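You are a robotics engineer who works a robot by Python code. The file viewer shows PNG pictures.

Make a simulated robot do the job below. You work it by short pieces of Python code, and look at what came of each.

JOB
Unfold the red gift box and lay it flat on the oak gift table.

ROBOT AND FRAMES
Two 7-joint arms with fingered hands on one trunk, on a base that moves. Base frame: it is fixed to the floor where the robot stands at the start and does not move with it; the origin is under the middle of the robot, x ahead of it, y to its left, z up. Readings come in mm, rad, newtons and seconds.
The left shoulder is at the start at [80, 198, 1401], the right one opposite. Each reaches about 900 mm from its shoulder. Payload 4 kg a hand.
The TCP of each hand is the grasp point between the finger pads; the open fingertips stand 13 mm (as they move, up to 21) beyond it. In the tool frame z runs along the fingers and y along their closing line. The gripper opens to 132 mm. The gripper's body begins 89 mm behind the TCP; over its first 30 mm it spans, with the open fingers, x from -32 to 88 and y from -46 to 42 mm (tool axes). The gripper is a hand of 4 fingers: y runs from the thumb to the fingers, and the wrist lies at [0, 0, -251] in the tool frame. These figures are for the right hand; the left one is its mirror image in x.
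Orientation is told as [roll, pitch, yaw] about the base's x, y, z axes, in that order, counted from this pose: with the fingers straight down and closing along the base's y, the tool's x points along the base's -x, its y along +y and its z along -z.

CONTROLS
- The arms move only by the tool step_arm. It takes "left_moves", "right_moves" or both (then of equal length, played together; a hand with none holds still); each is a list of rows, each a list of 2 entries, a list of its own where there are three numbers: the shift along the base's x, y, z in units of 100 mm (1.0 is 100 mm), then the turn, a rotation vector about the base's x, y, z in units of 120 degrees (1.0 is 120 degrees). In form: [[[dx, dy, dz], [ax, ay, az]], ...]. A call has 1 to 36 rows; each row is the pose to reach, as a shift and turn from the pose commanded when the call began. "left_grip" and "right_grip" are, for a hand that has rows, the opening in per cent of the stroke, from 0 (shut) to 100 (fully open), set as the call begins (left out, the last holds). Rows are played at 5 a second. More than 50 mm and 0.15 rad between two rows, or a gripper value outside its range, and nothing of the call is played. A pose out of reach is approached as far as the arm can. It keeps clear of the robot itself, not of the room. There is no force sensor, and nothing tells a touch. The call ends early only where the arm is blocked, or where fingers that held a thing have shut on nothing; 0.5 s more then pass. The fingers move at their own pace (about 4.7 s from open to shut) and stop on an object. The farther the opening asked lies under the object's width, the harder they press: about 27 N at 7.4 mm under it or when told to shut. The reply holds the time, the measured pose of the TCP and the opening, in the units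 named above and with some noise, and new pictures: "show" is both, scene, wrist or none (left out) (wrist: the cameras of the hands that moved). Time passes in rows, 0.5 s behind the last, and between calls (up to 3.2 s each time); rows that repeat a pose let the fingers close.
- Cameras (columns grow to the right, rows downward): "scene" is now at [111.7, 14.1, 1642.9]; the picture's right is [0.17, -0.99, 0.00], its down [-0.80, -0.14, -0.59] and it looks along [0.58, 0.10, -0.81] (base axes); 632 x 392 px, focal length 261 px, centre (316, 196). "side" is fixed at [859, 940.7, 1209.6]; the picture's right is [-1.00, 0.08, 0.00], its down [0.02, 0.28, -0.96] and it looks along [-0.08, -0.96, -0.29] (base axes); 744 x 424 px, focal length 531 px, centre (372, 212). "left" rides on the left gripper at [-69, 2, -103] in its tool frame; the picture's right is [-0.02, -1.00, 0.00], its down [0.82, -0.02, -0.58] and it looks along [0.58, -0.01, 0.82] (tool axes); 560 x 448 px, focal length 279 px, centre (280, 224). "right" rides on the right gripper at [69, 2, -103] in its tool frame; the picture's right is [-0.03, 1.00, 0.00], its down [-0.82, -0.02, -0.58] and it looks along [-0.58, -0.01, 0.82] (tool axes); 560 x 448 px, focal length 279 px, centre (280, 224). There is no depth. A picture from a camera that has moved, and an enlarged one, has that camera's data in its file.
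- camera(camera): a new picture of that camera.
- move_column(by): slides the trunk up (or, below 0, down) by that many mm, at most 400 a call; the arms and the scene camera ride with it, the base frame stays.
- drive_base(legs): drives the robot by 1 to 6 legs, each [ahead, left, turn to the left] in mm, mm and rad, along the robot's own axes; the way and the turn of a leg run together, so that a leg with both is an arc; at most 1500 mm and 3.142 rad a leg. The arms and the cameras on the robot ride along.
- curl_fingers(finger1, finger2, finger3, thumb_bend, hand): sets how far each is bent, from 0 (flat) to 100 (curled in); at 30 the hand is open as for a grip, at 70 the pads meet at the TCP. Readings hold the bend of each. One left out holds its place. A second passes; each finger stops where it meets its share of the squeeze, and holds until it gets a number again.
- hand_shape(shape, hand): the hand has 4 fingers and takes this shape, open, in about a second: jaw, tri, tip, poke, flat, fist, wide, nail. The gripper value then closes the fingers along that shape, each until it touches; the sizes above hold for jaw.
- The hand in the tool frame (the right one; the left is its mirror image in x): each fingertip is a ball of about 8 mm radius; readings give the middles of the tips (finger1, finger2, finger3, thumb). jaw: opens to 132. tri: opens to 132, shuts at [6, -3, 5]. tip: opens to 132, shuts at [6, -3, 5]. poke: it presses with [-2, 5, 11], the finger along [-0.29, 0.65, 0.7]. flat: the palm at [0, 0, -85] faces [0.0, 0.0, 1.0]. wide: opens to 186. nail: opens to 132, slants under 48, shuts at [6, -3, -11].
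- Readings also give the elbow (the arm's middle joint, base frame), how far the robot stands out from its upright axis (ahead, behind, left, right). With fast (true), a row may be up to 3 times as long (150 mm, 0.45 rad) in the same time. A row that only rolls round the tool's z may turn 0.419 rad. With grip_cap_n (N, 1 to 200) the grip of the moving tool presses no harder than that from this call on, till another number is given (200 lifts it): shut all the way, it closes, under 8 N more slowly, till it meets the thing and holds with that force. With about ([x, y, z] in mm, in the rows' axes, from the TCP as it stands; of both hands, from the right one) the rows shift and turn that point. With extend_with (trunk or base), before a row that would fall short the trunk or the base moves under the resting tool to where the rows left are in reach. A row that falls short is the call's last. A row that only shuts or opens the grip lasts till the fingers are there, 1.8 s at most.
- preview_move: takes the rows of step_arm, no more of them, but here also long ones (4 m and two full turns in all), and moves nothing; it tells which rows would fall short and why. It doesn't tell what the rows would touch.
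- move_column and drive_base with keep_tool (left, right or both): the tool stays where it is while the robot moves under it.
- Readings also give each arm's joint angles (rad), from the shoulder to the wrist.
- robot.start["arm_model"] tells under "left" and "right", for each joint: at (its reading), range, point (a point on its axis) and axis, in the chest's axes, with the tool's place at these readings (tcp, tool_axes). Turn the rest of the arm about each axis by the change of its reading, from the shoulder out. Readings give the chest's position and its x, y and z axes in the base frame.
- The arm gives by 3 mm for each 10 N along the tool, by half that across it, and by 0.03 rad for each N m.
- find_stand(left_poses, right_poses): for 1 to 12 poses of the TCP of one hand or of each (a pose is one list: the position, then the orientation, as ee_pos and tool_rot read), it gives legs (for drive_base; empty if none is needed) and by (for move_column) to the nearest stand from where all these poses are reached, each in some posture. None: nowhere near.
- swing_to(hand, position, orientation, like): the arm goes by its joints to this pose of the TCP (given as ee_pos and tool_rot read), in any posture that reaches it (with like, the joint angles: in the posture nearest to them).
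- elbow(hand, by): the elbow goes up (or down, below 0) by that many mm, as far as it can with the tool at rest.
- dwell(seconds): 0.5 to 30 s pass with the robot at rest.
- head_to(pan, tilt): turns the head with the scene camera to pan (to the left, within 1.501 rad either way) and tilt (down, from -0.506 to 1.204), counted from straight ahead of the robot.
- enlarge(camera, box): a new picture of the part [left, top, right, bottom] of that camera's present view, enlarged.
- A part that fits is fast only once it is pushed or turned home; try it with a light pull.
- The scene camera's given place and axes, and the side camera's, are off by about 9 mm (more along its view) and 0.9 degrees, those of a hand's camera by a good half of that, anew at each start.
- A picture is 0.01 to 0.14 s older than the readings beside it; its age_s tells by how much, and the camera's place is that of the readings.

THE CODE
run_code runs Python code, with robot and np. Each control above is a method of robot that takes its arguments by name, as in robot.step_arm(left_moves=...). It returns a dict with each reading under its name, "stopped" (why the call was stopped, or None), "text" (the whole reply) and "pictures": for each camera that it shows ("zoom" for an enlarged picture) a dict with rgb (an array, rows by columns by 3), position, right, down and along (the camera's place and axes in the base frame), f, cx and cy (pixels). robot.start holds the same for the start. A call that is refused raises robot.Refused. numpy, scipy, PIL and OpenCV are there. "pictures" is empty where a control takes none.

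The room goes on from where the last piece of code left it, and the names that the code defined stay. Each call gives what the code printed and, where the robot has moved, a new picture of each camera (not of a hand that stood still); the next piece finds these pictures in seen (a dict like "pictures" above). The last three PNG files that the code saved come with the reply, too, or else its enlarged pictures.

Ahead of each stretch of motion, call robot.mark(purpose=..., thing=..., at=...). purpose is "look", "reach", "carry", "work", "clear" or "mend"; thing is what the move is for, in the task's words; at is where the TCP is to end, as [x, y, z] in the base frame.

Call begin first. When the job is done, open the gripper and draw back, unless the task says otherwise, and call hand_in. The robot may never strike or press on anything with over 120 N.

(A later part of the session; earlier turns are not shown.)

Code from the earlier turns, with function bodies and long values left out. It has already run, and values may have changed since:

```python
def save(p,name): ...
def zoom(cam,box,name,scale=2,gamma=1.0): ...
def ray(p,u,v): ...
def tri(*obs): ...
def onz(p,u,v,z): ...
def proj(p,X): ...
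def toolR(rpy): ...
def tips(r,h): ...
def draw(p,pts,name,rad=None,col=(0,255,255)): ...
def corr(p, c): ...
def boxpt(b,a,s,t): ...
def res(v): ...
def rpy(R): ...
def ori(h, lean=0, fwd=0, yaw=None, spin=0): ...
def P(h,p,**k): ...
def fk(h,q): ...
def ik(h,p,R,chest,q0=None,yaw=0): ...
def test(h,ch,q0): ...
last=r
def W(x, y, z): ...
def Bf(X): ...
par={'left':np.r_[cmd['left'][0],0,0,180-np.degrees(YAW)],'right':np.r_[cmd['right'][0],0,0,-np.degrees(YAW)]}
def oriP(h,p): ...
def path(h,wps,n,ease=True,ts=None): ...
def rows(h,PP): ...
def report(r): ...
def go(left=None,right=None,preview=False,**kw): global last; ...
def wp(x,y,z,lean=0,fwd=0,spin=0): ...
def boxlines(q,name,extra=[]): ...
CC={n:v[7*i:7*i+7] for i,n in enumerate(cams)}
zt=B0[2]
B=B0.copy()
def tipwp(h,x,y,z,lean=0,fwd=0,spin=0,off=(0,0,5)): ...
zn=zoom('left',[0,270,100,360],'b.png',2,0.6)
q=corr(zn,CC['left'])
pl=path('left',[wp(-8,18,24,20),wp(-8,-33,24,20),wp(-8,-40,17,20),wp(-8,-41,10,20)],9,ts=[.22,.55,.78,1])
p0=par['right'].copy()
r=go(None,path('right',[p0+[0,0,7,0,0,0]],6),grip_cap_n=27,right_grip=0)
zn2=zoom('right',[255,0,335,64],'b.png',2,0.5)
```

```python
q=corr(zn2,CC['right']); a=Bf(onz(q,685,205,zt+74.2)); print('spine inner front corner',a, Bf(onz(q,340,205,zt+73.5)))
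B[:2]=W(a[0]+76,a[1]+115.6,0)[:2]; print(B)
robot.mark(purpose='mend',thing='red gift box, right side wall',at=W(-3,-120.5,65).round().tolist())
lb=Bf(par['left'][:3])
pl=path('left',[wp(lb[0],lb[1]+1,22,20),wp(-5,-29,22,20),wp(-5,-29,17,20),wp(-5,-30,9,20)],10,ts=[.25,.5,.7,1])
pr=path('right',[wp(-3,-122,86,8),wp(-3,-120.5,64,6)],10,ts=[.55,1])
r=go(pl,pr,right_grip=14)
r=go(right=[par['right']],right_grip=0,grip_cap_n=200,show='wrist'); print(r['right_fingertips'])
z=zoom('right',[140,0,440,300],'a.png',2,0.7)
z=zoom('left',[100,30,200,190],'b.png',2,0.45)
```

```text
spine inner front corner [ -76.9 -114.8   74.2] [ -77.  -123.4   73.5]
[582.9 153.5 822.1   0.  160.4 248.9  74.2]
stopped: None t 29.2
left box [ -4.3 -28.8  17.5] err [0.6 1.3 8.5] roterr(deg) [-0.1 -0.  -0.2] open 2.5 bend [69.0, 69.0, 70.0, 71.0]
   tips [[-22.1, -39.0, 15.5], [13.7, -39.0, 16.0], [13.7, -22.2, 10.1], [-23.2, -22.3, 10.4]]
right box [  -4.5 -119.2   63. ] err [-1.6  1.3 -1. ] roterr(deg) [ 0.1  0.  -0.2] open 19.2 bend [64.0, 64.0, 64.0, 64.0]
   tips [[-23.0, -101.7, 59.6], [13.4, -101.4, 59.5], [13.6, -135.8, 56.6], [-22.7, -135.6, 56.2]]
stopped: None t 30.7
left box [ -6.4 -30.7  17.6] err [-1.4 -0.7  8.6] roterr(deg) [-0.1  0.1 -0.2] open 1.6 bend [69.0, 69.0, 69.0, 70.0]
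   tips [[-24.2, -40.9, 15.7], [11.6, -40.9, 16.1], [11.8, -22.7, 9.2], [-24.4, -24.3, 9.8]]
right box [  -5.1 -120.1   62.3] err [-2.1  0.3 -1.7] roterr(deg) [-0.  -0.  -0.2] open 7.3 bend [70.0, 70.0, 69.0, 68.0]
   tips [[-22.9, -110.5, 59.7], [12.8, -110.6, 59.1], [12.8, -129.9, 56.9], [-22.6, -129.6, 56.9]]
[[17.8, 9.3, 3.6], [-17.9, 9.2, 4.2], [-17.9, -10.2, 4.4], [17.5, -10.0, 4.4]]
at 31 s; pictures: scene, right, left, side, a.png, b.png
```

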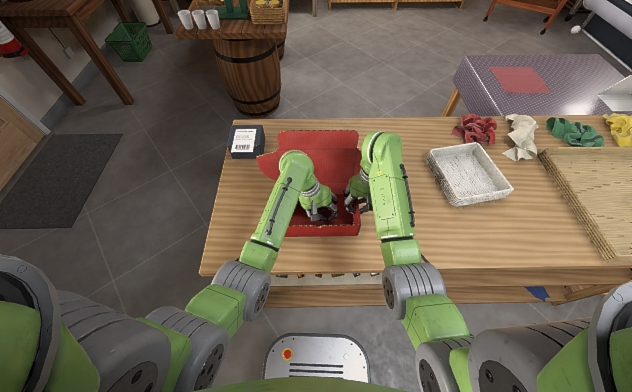

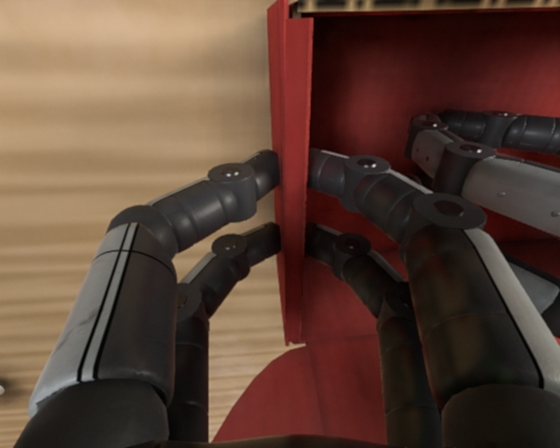

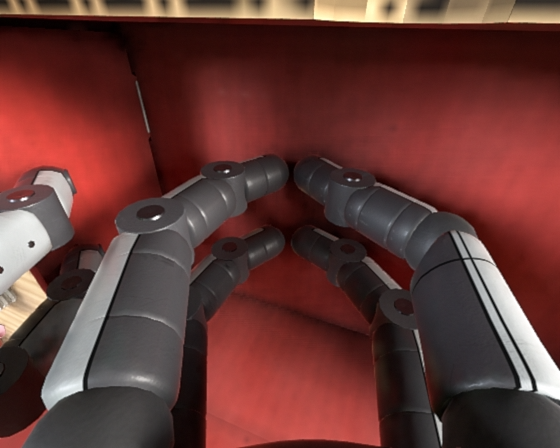

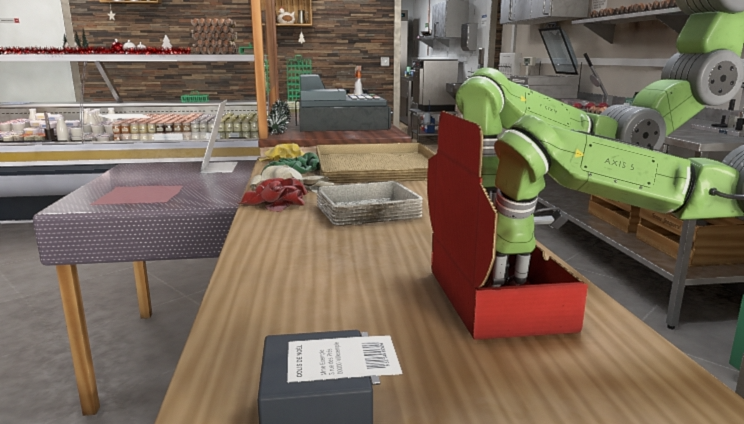

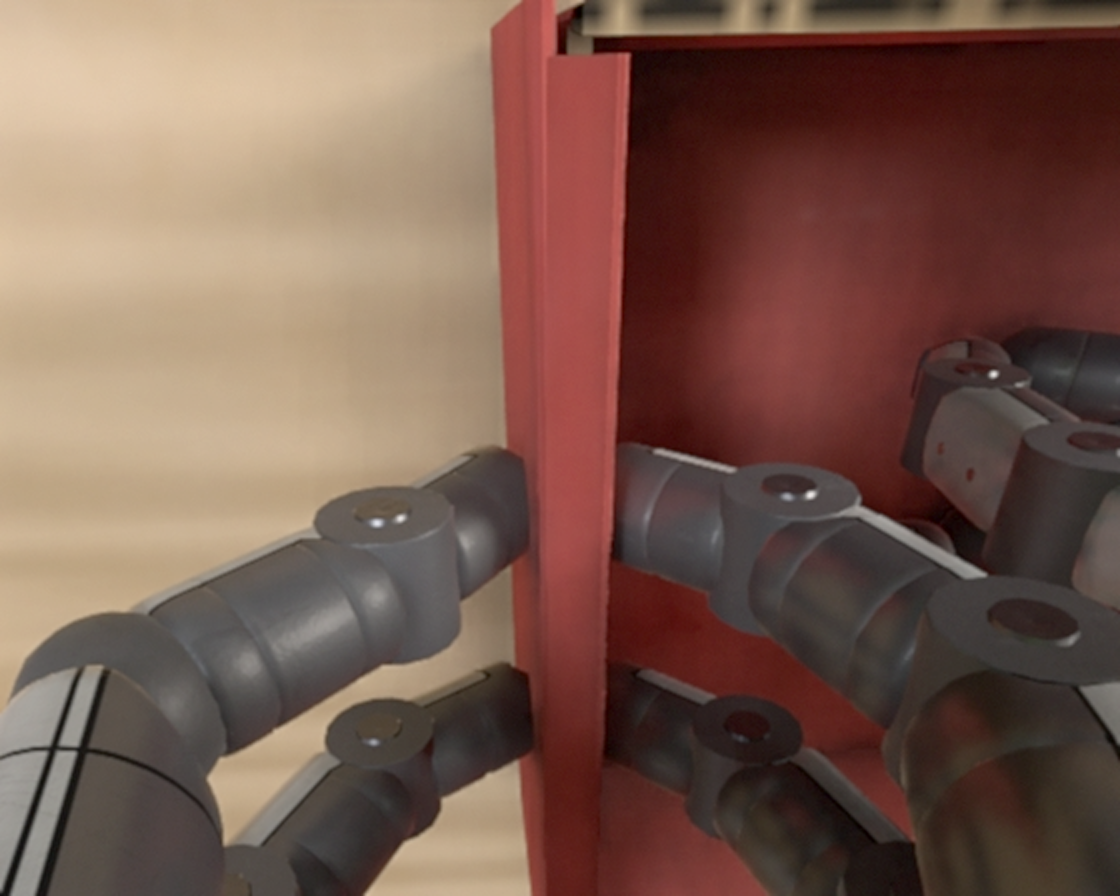

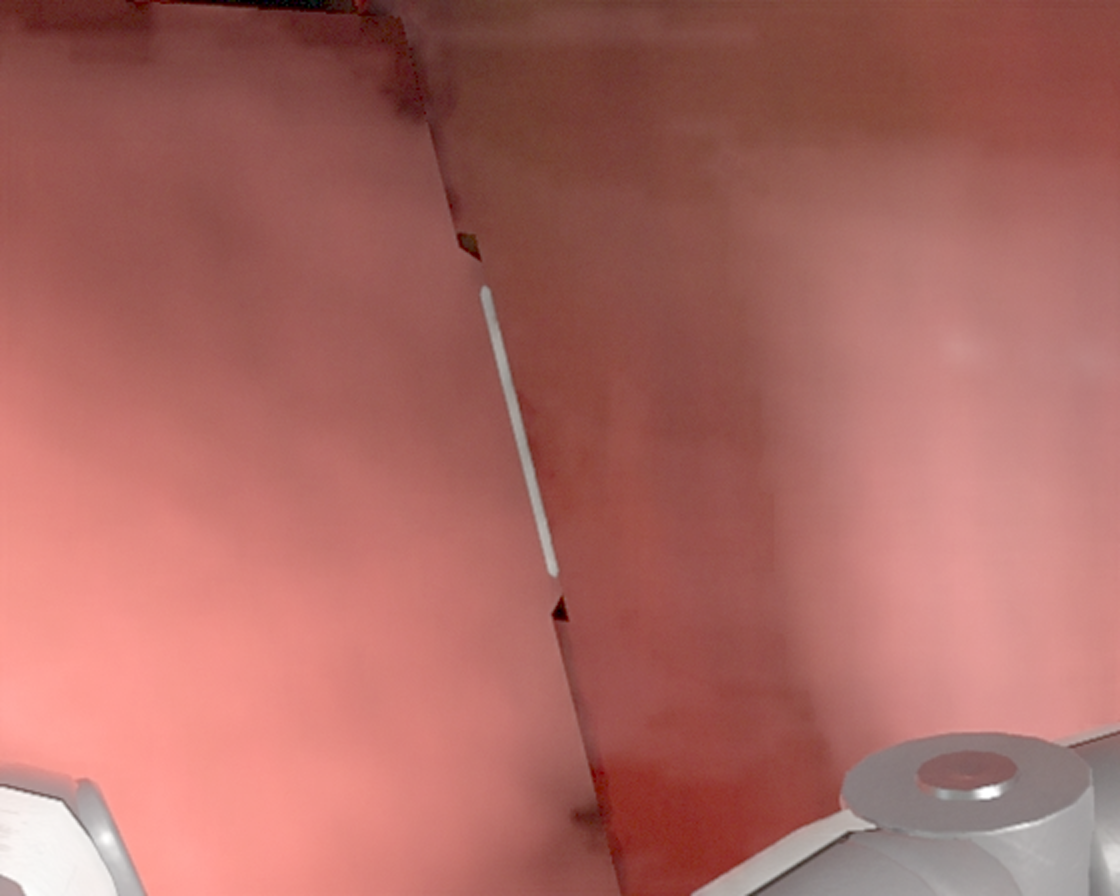

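```python
def rel(h,d,n):
    p=par[h].copy(); d=np.r_[d,np.zeros(6-len(d))]; p[:3]+=W(*d[:3])-W(0,0,0); p[3:]+=d[3:]; return path(h,[p],n)
robot.mark(purpose='work',thing='red gift box, right inner wall',at=(par['right'][:3]+[0,0,9]).round().tolist())
r=go(rel('left',[0,0,-4],5),rel('right',[0,0,9],5)); print(r['right_fingertips'])
z=zoom('right',[140,0,440,300],'a.png',2,0.7)
z=zoom('left',[100,30,200,190],'b.png',2,0.45)
```

```text
stopped: None t 32.2
left box [ -4.6 -30.1  17.8] err [ 0.4 -0.  12.8] roterr(deg) [-0.1  0.2 -0.5] open 3.8 bend [69.0, 69.0, 71.0, 73.0]
   tips [[-22.4, -40.2, 15.9], [13.4, -40.3, 16.2], [13.4, -25.0, 11.8], [-23.1, -24.6, 11.5]]
right box [  -5.4 -119.9   68.4] err [-2.4  0.5 -4.6] roterr(deg) [-0.3  0.2 -0.2] open 7.1 bend [70.0, 70.0, 69.0, 68.0]
   tips [[-23.2, -110.3, 65.8], [12.5, -110.4, 65.1], [12.5, -129.7, 63.0], [-22.9, -129.4, 63.1]]
[[17.8, 9.3, 3.6], [-17.9, 9.2, 4.2], [-17.9, -10.2, 4.4], [17.5, -10.0, 4.4]]
at 32 s; pictures: scene, right, side, a.png, b.png
```

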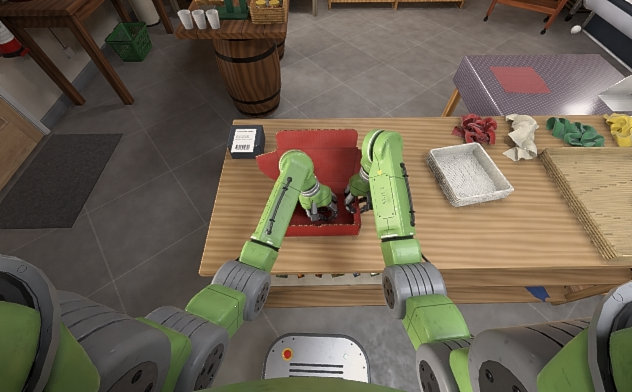

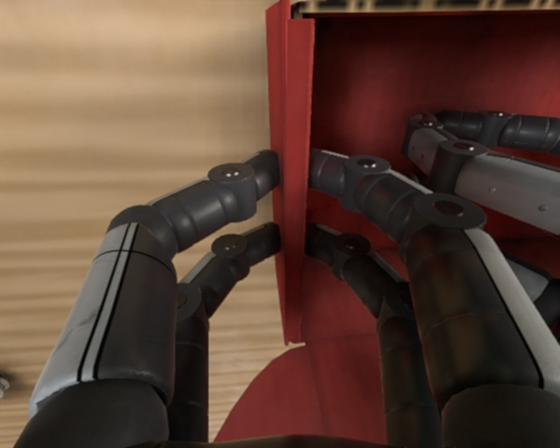

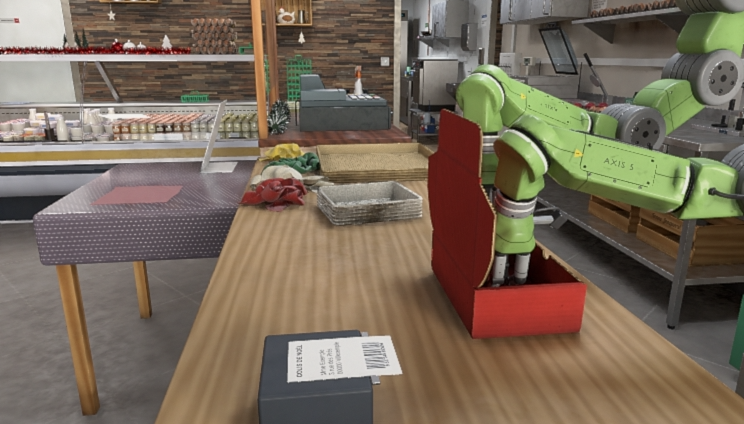

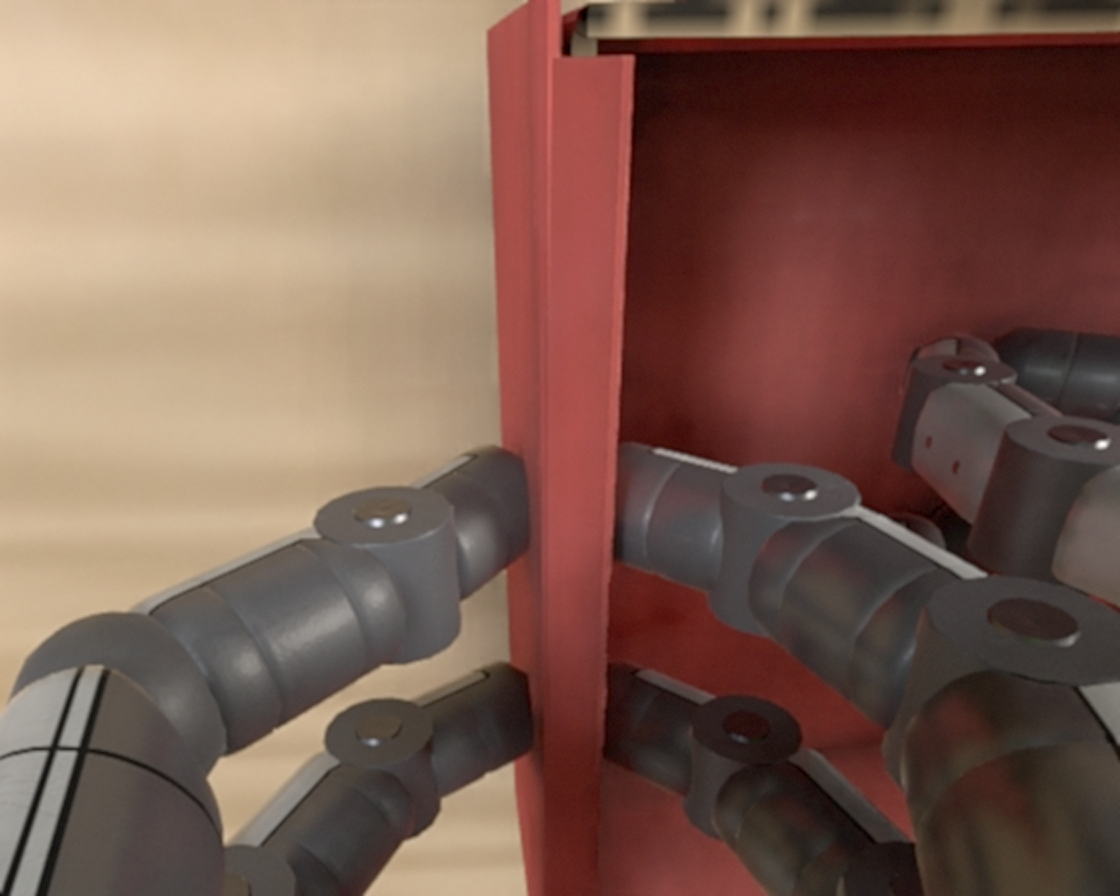

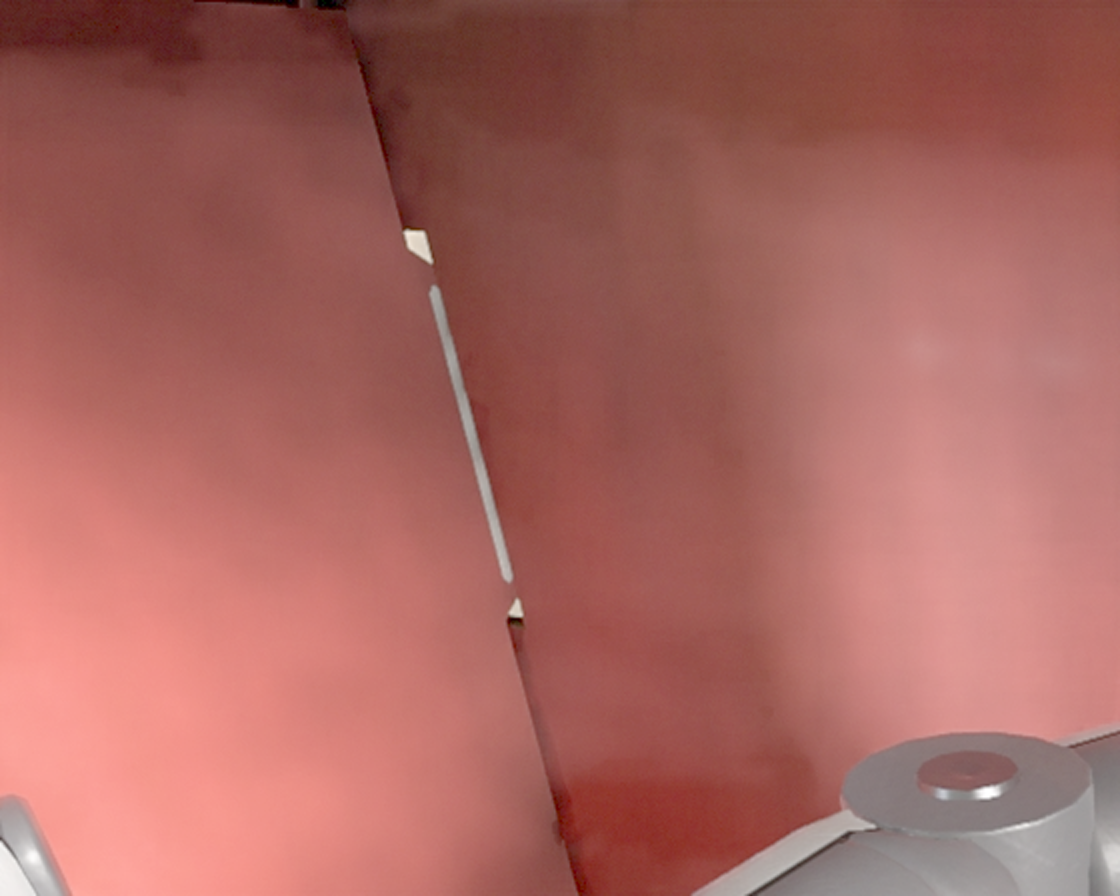

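```python
def twist(h,dl,n,d=(0,0,0)):
    m=Bf(par[h][:3]+oriP(h,par[h])@[0,0,4.3]); l0,f0,s0=par[h][3:]
    return np.array([tipwp(h,*(m+np.array(d)*u),l0+dl*u,f0,s0,off=(0,0,4.3)) for u in np.arange(1,n+1)/n])
pr=twist('right',18,6)
robot.mark(purpose='work',thing='red gift box, right inner wall',at=pr[-1,:3].round().tolist())
r=go(None,pr); print(r['right_fingertips'])
z=zoom('right',[140,0,440,300],'a.png',2,0.7)
z=zoom('left',[100,30,200,190],'b.png',2,0.45)
z=zoom('right',[245,0,345,80],'c.png',2,0.5)
```

```text
stopped: None t 33.9
left box [ -5.4 -31.7  19.9] err [-0.3 -1.7 14.9] roterr(deg) [-0.2  0.1 -0.4] open 2.2 bend [69.0, 69.0, 69.0, 69.0]
   tips [[-23.2, -41.9, 18.0], [12.6, -42.0, 18.4], [12.8, -24.3, 11.8], [-24.0, -25.5, 12.7]]
right box [  -5.4 -124.4   67.4] err [-2.3 -2.7 -5.2] roterr(deg) [-1.1 -0.2 -0.4] open 6.9 bend [68.0, 68.0, 70.0, 68.0]
   tips [[-23.1, -112.1, 66.0], [12.5, -112.2, 66.4], [12.5, -132.2, 59.5], [-22.8, -130.8, 60.7]]
[[17.8, 10.7, 6.0], [-17.8, 11.0, 5.8], [-17.9, -10.2, 4.4], [17.4, -8.6, 3.6]]
at 34 s; pictures: scene, right, side, a.png, b.png, c.png
```

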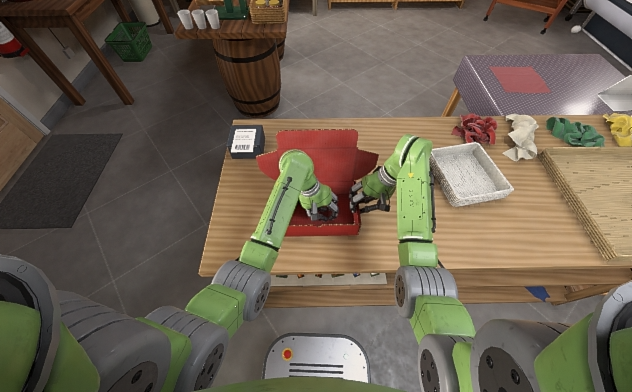

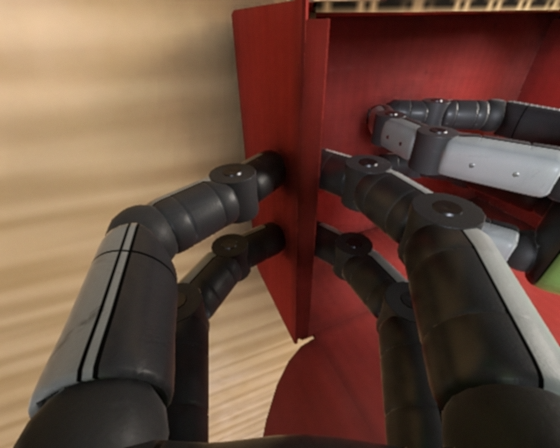

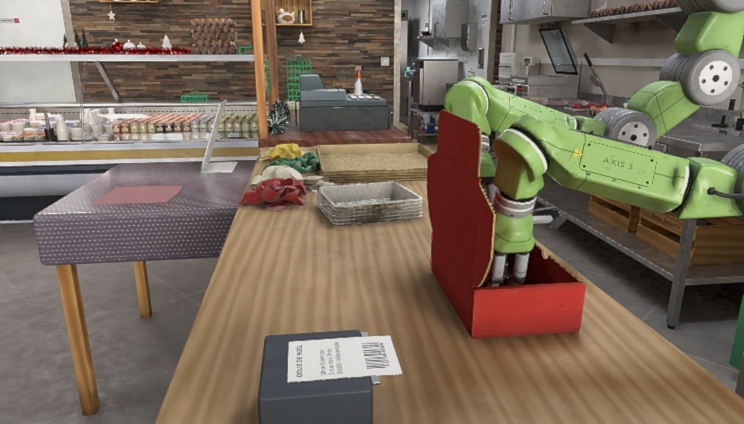

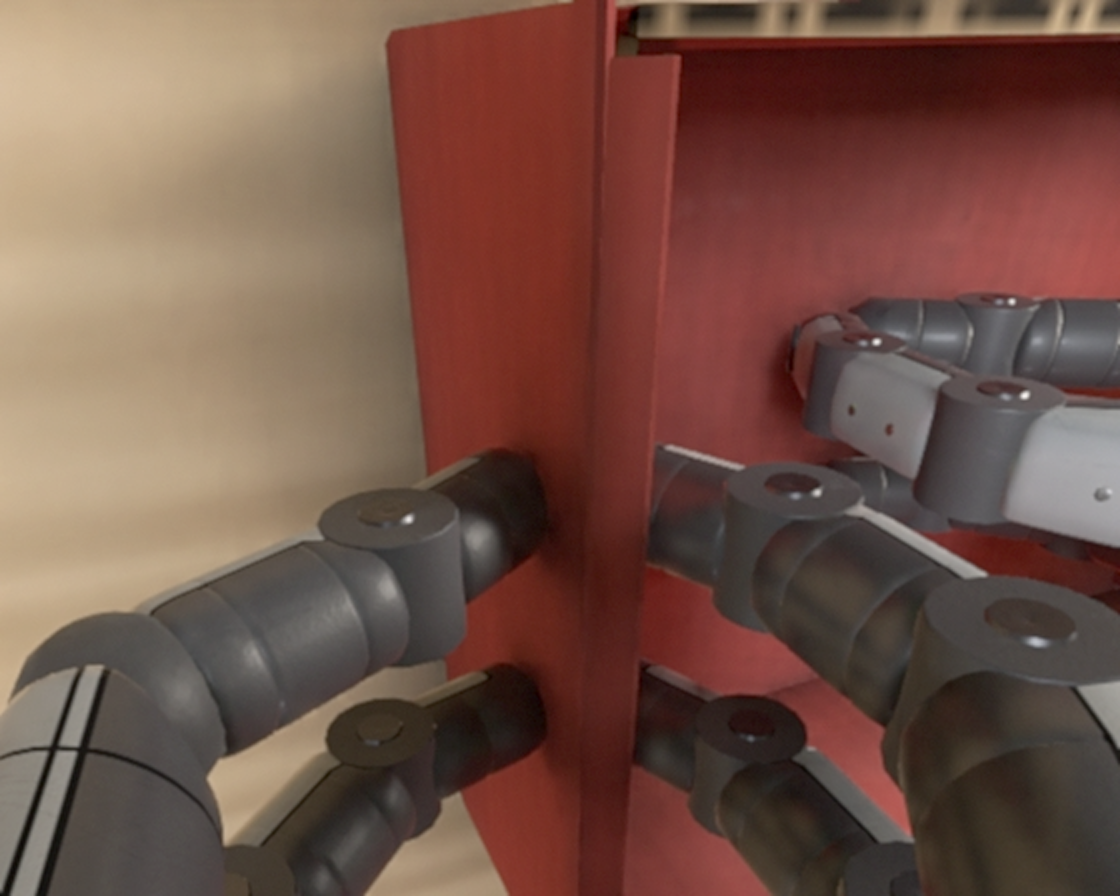

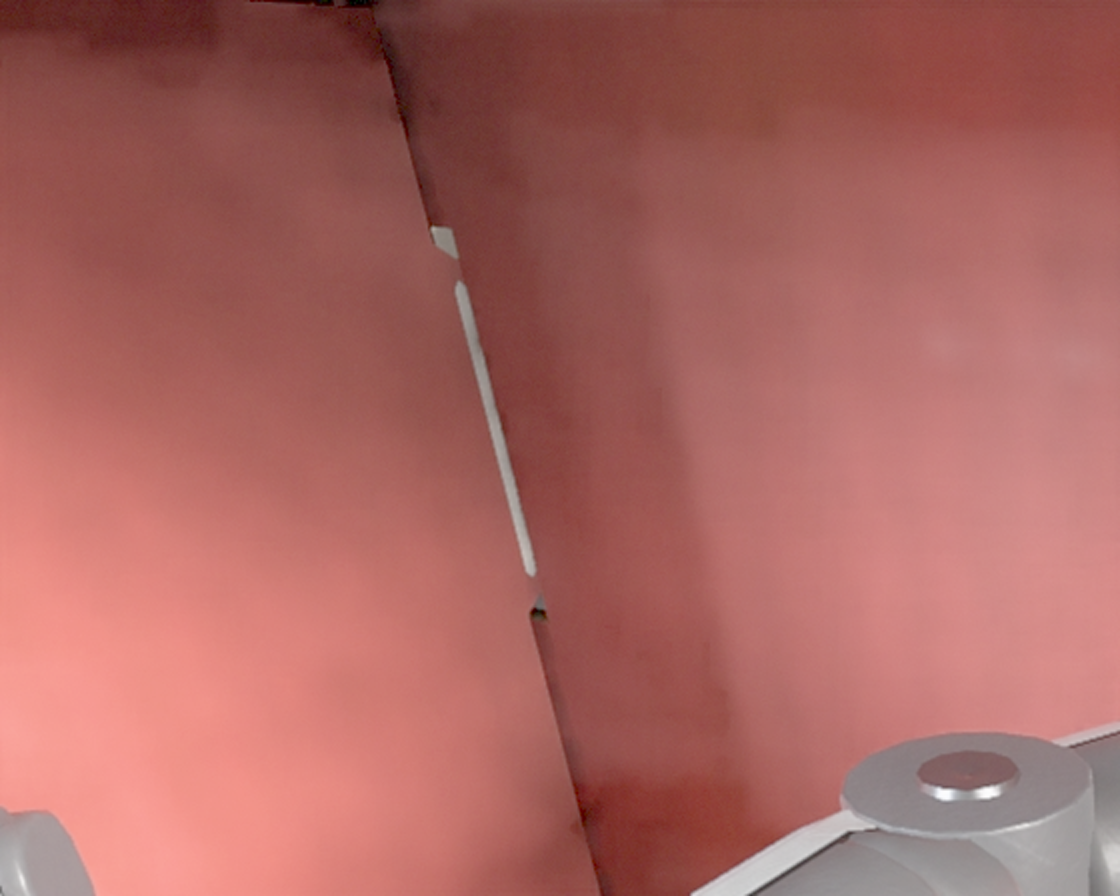

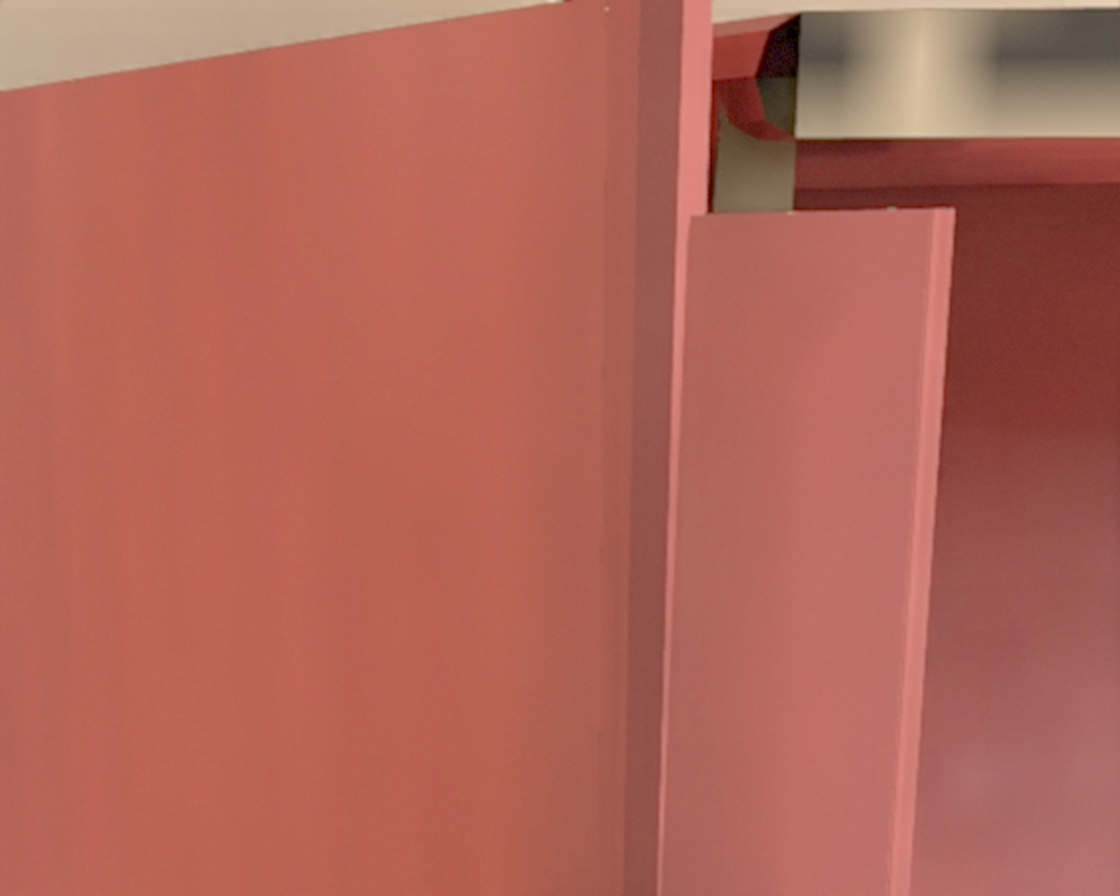

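```python
print(last['right_joint angles'],last['chest position'],last['chest axes'])
pr=twist('right',10,7,d=(0,-8,0))
go(None,pr,preview=True)
robot.mark(purpose='work',thing='red gift box, right side wall',at=pr[-1,:3].round().tolist())
r=go(None,pr); print(r['right_fingertips']); print(last['right_joint angles'],last['chest position'],last['chest axes'])
z=zoom('scene',[265,165,385,245],'a.png',2,0.7)
z=zoom('left',[100,30,200,190],'b.png',2,0.45)
z=zoom('right',[230,0,390,128],'c.png',2,0.5)
```

```text
[0.033, 0.068, 0.62, 1.215, 2.621, 2.443, 0.689] [63.4, 146.0, 1331.0] [[1.0, -0.0017, -0.0016], [0.0017, 1.0, 0.0006], [0.0016, -0.0007, 1.0]]
every row is in reach
right fingertips at the last pose, as now bent (base frame): [[566.0, 35.0, 896.0], [602.0, 37.0, 896.0], [603.0, 18.0, 886.0], [567.0, 17.0, 886.0]]
stopped: None t 35.8
left box [ -4.1 -34.4  18.1] err [ 1.1 -4.3 13.1] roterr(deg) [-0.5 -0.1 -0.2] open 1.7 bend [69.0, 69.0, 70.0, 71.0]
   tips [[-21.8, -44.6, 16.2], [14.0, -44.6, 16.7], [14.0, -28.7, 10.7], [-22.1, -29.2, 11.5]]
right box [  -4.4 -129.6   65.9] err [-1.4  0.8 -6.4] roterr(deg) [-1.8 -0.3 -0.4] open 4.8 bend [66.0, 66.0, 70.0, 69.0]
   tips [[-21.6, -114.4, 66.8], [13.6, -114.1, 67.5], [13.4, -135.6, 58.7], [-22.8, -133.8, 60.2]]
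[[17.3, 13.3, 7.2], [-17.9, 14.0, 7.0], [-17.8, -8.9, 3.0], [18.4, -6.7, 2.5]]
[0.126, 0.098, 0.564, 1.187, 2.801, 2.423, 0.648] [63.9, 146.4, 1331.0] [[1.0, -0.0016, -0.002], [0.0016, 1.0, 0.0004], [0.002, -0.0004, 1.0]]
at 36 s; pictures: scene, right, side, a.png, b.png, c.png
```

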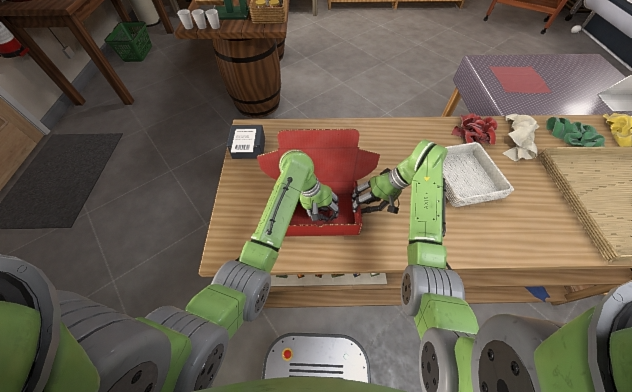

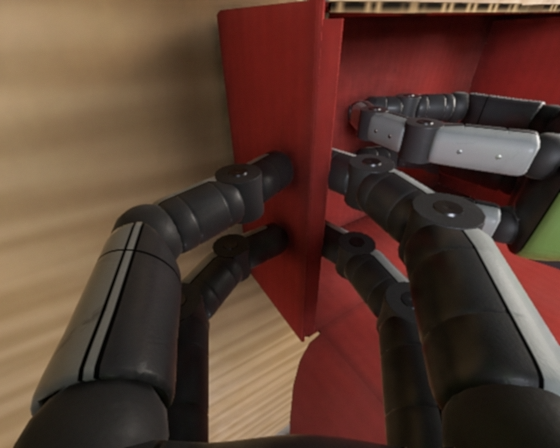

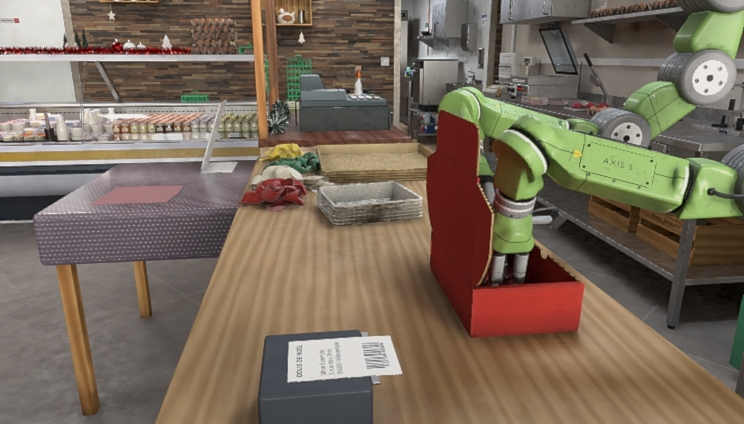

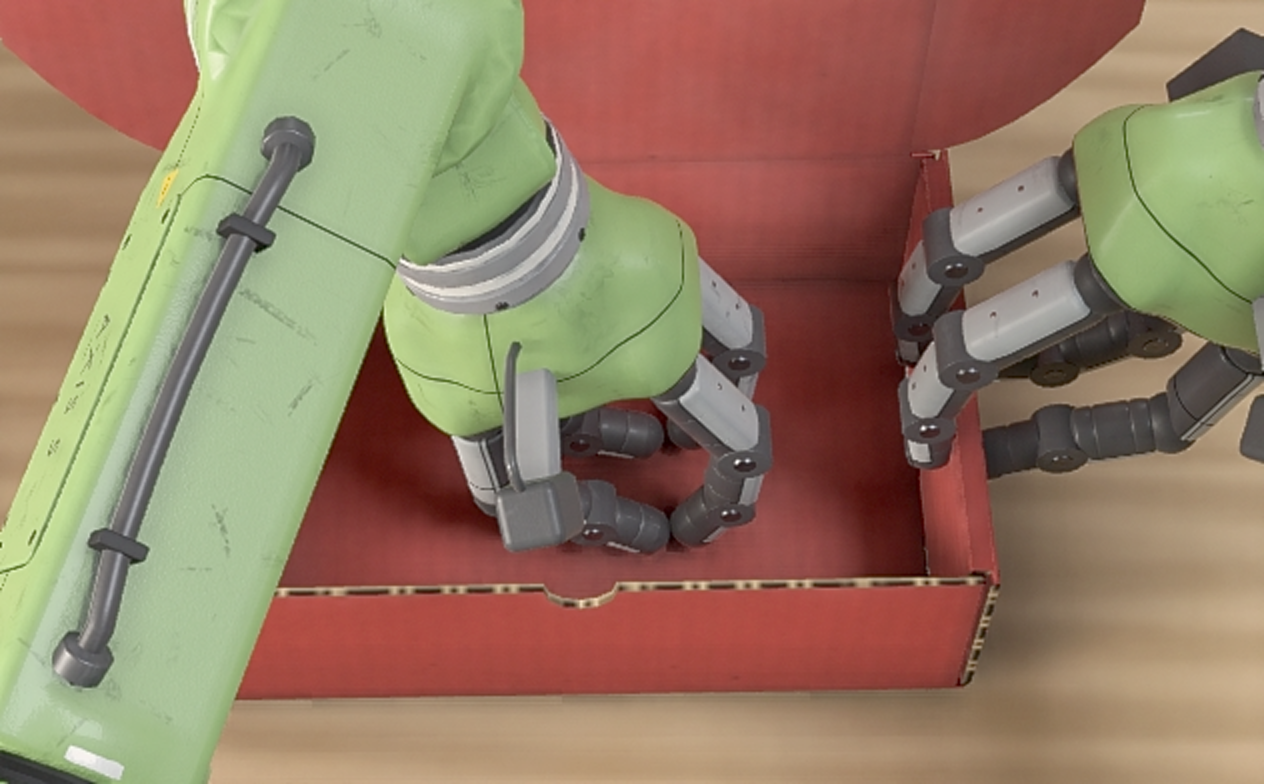

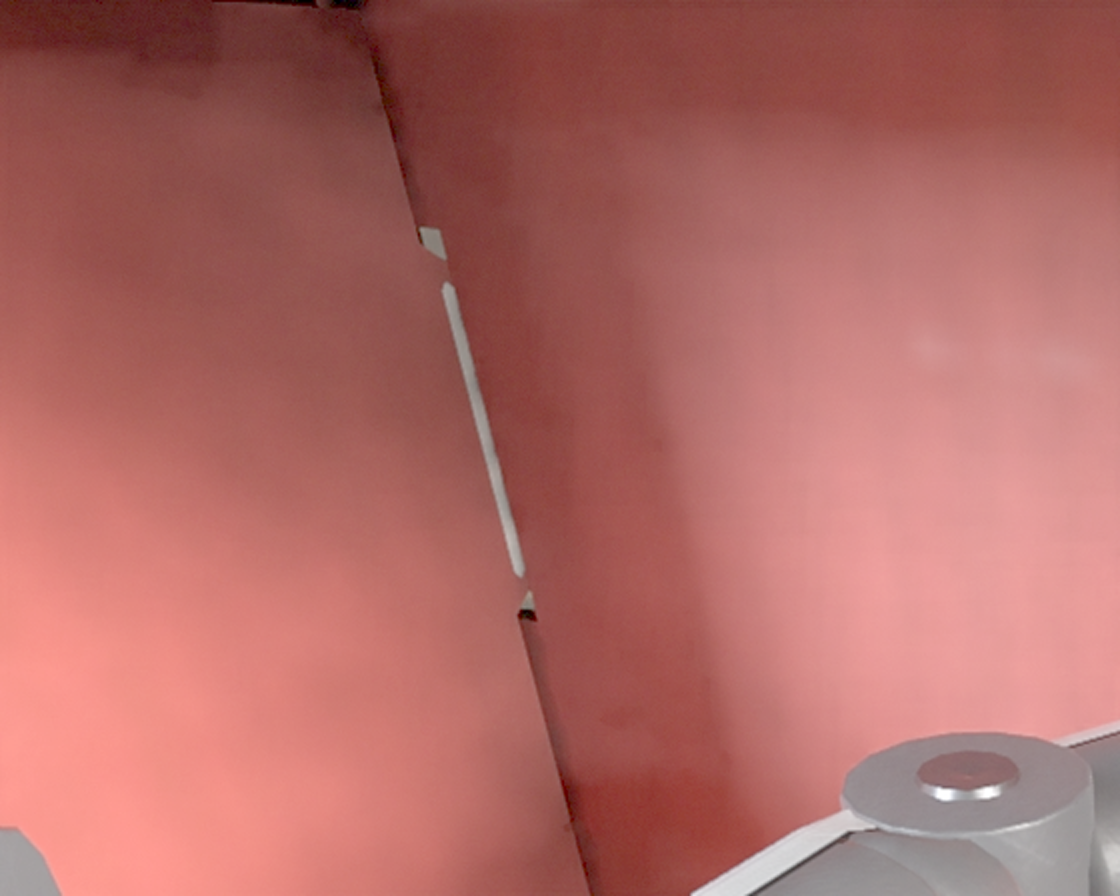

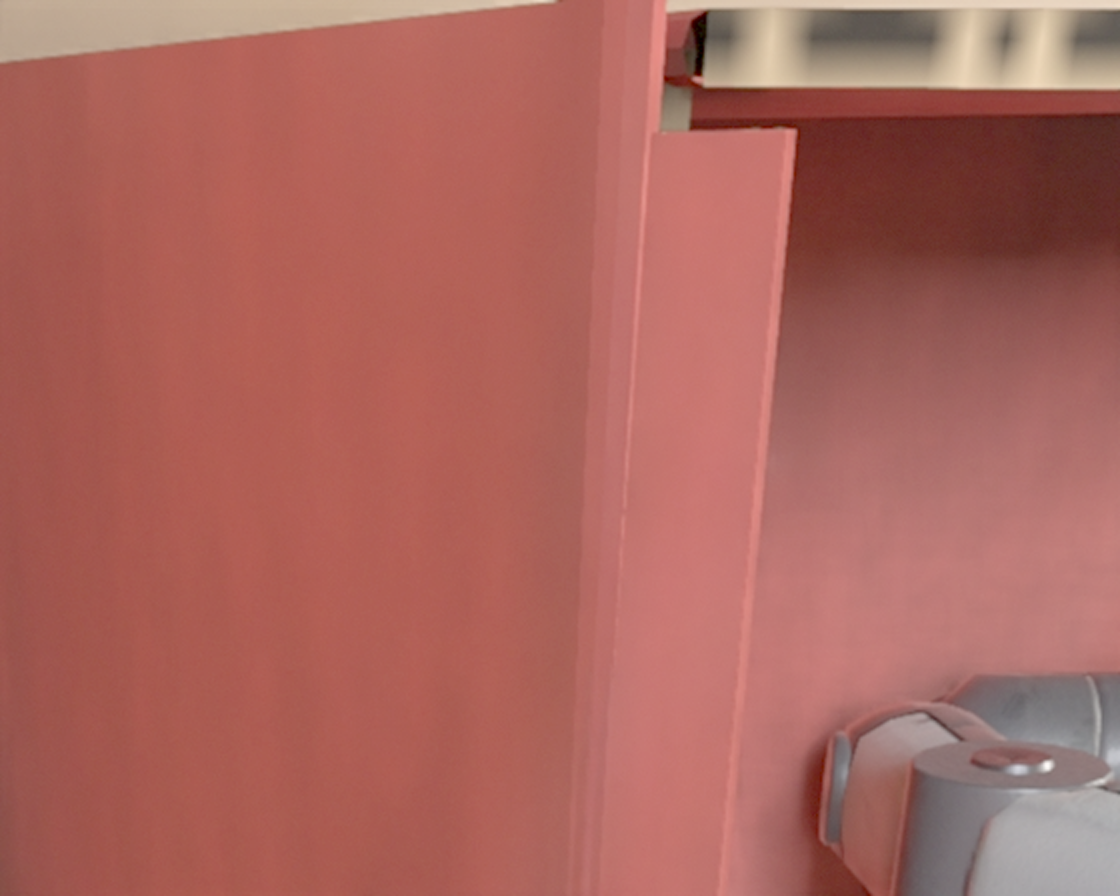

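```python
zr1=z
q=corr(zr1,CC['right']); print('cam',Bf(q['position']),q['f'])
for zz in (77,80):
    print(zz,[Bf(onz(q,*uv,zt+zz+dz)) for uv,dz in [((653,131),0),((783,128),0),((706,12),0),((706,86),0)]])
z=zoom('right',[240,120,400,270],'a.png',2,0.55); draw(corr(z,CC['right']),np.vstack([tips(last,'right'),tips(last,'left')]),'a.png',8)
z=zoom('left',[0,130,140,330],'b.png',2,0.55); draw(corr(z,CC['left']),tips(last,'right')[:2],'b.png',8)
z=zoom('right',[340,70,460,150],'c.png',2,0.5); draw(corr(z,CC['right']),tips(last,'left'),'c.png',8)
q=corr(zn2,CC['right']); print([Bf(onz(q,*uv,zt+74.2)) for uv in [(398,211),(657,205),(483,5),(483,132)]])
```

```text
cam [ -73.7 -188.4  153.7] 1958.362871329628
77 [array([ -74.3, -126.7,   77. ]), array([ -74.3, -119.9,   77. ]), array([ -78. , -124.4,   77. ]), array([ -75.7, -124.1,   77. ])]
80 [array([ -74.3, -129.2,   80. ]), array([ -74.2, -122.5,   80. ]), array([ -77.9, -126.9,   80. ]), array([ -75.6, -126.7,   80. ])]
[array([ -76. , -123. ,   74.2]), array([ -76. , -116.3,   74.2]), array([ -79.8, -120.8,   74.2]), array([ -77.5, -120.8,   74.2])]
at 36 s; pictures: a.png, b.png, c.png
```

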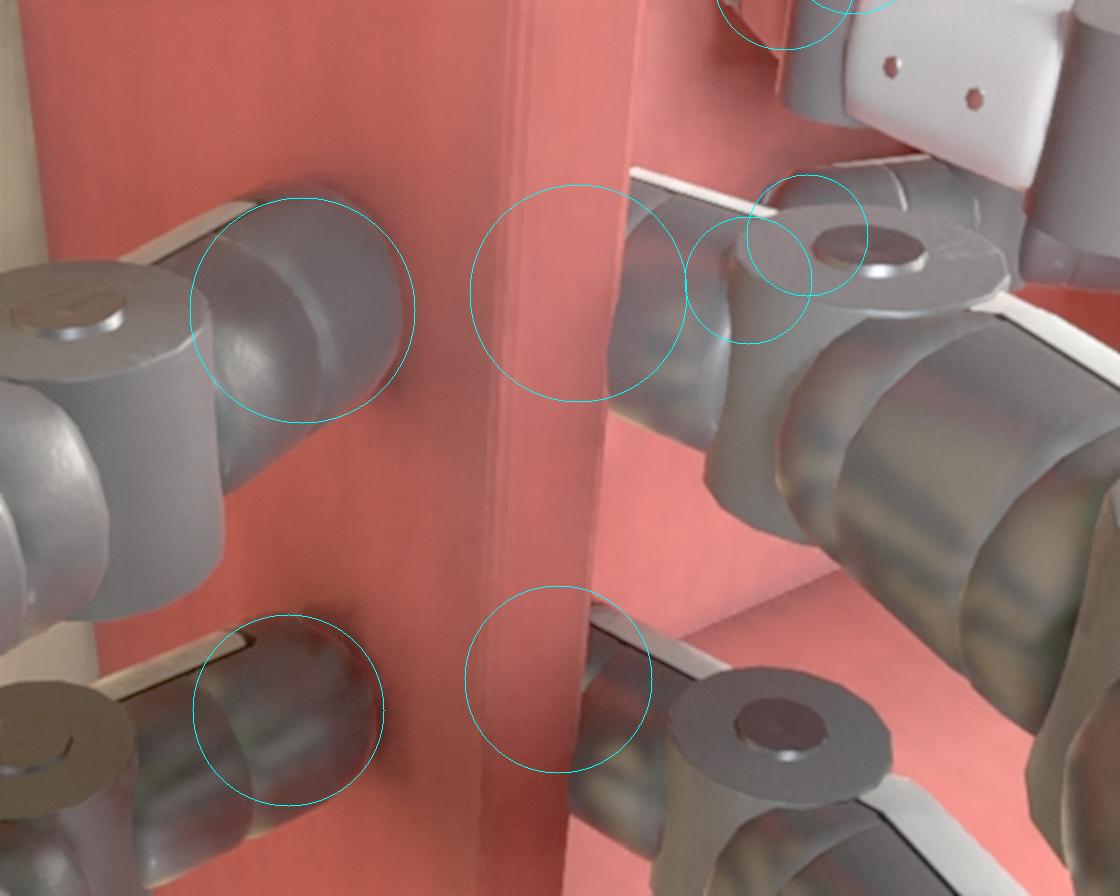

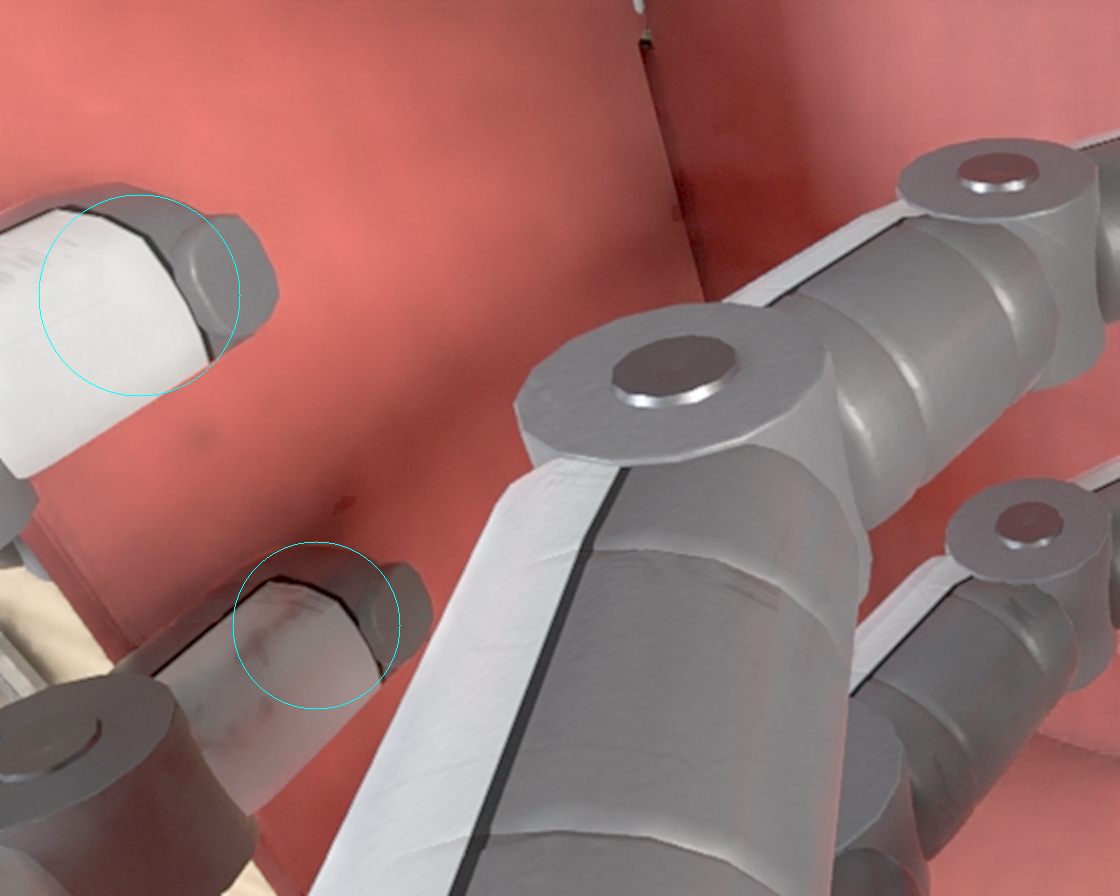

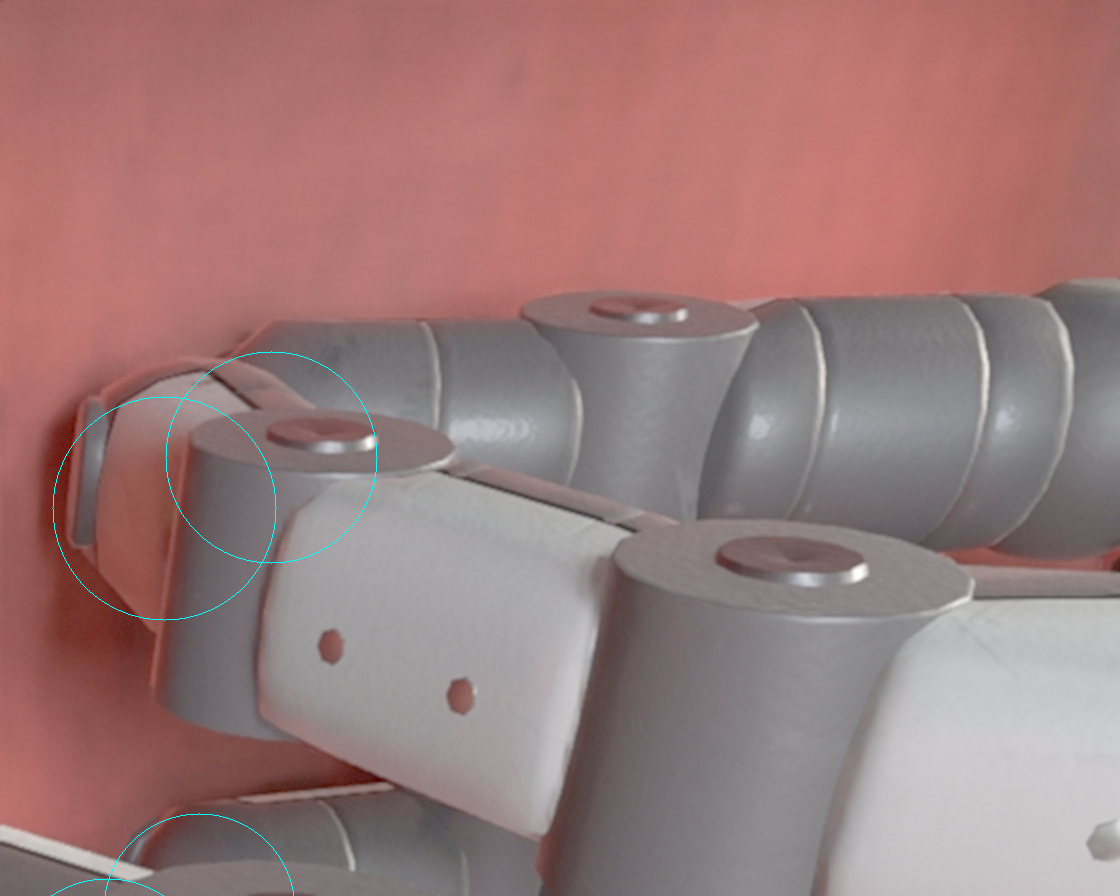

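```python
robot.mark(purpose='work',thing='red gift box, right inner wall',at=(par['right'][:3]+[0,4,5]).round().tolist())
r=go(rel('left',[0,-1,-7],7),rel('right',[0,4,5],7)); print(r['right_fingertips']); print(r['left_fingertips']); print(last['chest position'],last['chest axes'])
z=zoom('scene',[265,165,385,245],'a.png',2,0.7)
z=zoom('left',[100,30,200,190],'b.png',2,0.45)
z=zoom('right',[230,0,390,128],'c.png',2,0.5)
```

```text
stopped: None t 37.7
left box [ -3.9 -32.8  18. ] err [ 1.2 -1.7 20. ] roterr(deg) [-0.3 -0.3 -0.1] open 3.4 bend [69.0, 69.0, 71.0, 73.0]
   tips [[-21.6, -43.1, 16.0], [14.1, -43.0, 16.6], [13.6, -27.9, 11.9], [-21.6, -28.2, 12.7]]
right box [  -4.7 -128.9   67.4] err [-1.6 -2.5 -9.9] roterr(deg) [-2.3 -0.3 -0.4] open 4.6 bend [66.0, 66.0, 70.0, 69.0]
   tips [[-21.9, -113.6, 68.2], [13.3, -113.4, 68.9], [13.2, -135.3, 59.5], [-23.1, -133.1, 61.7]]
[[17.3, 13.3, 7.2], [-17.9, 14.0, 7.0], [-17.9, -9.6, 3.5], [18.4, -6.7, 2.5]]
[[-17.7, 9.0, 5.4], [18.1, 9.0, 4.9], [17.5, -6.8, 4.1], [-17.7, -6.1, 3.3]]
[61.6, 142.7, 1332.4] [[1.0, -0.0017, -0.0007], [0.0017, 1.0, 0.0008], [0.0007, -0.0008, 1.0]]
at 38 s; pictures: scene, side, a.png, b.png, c.png
```

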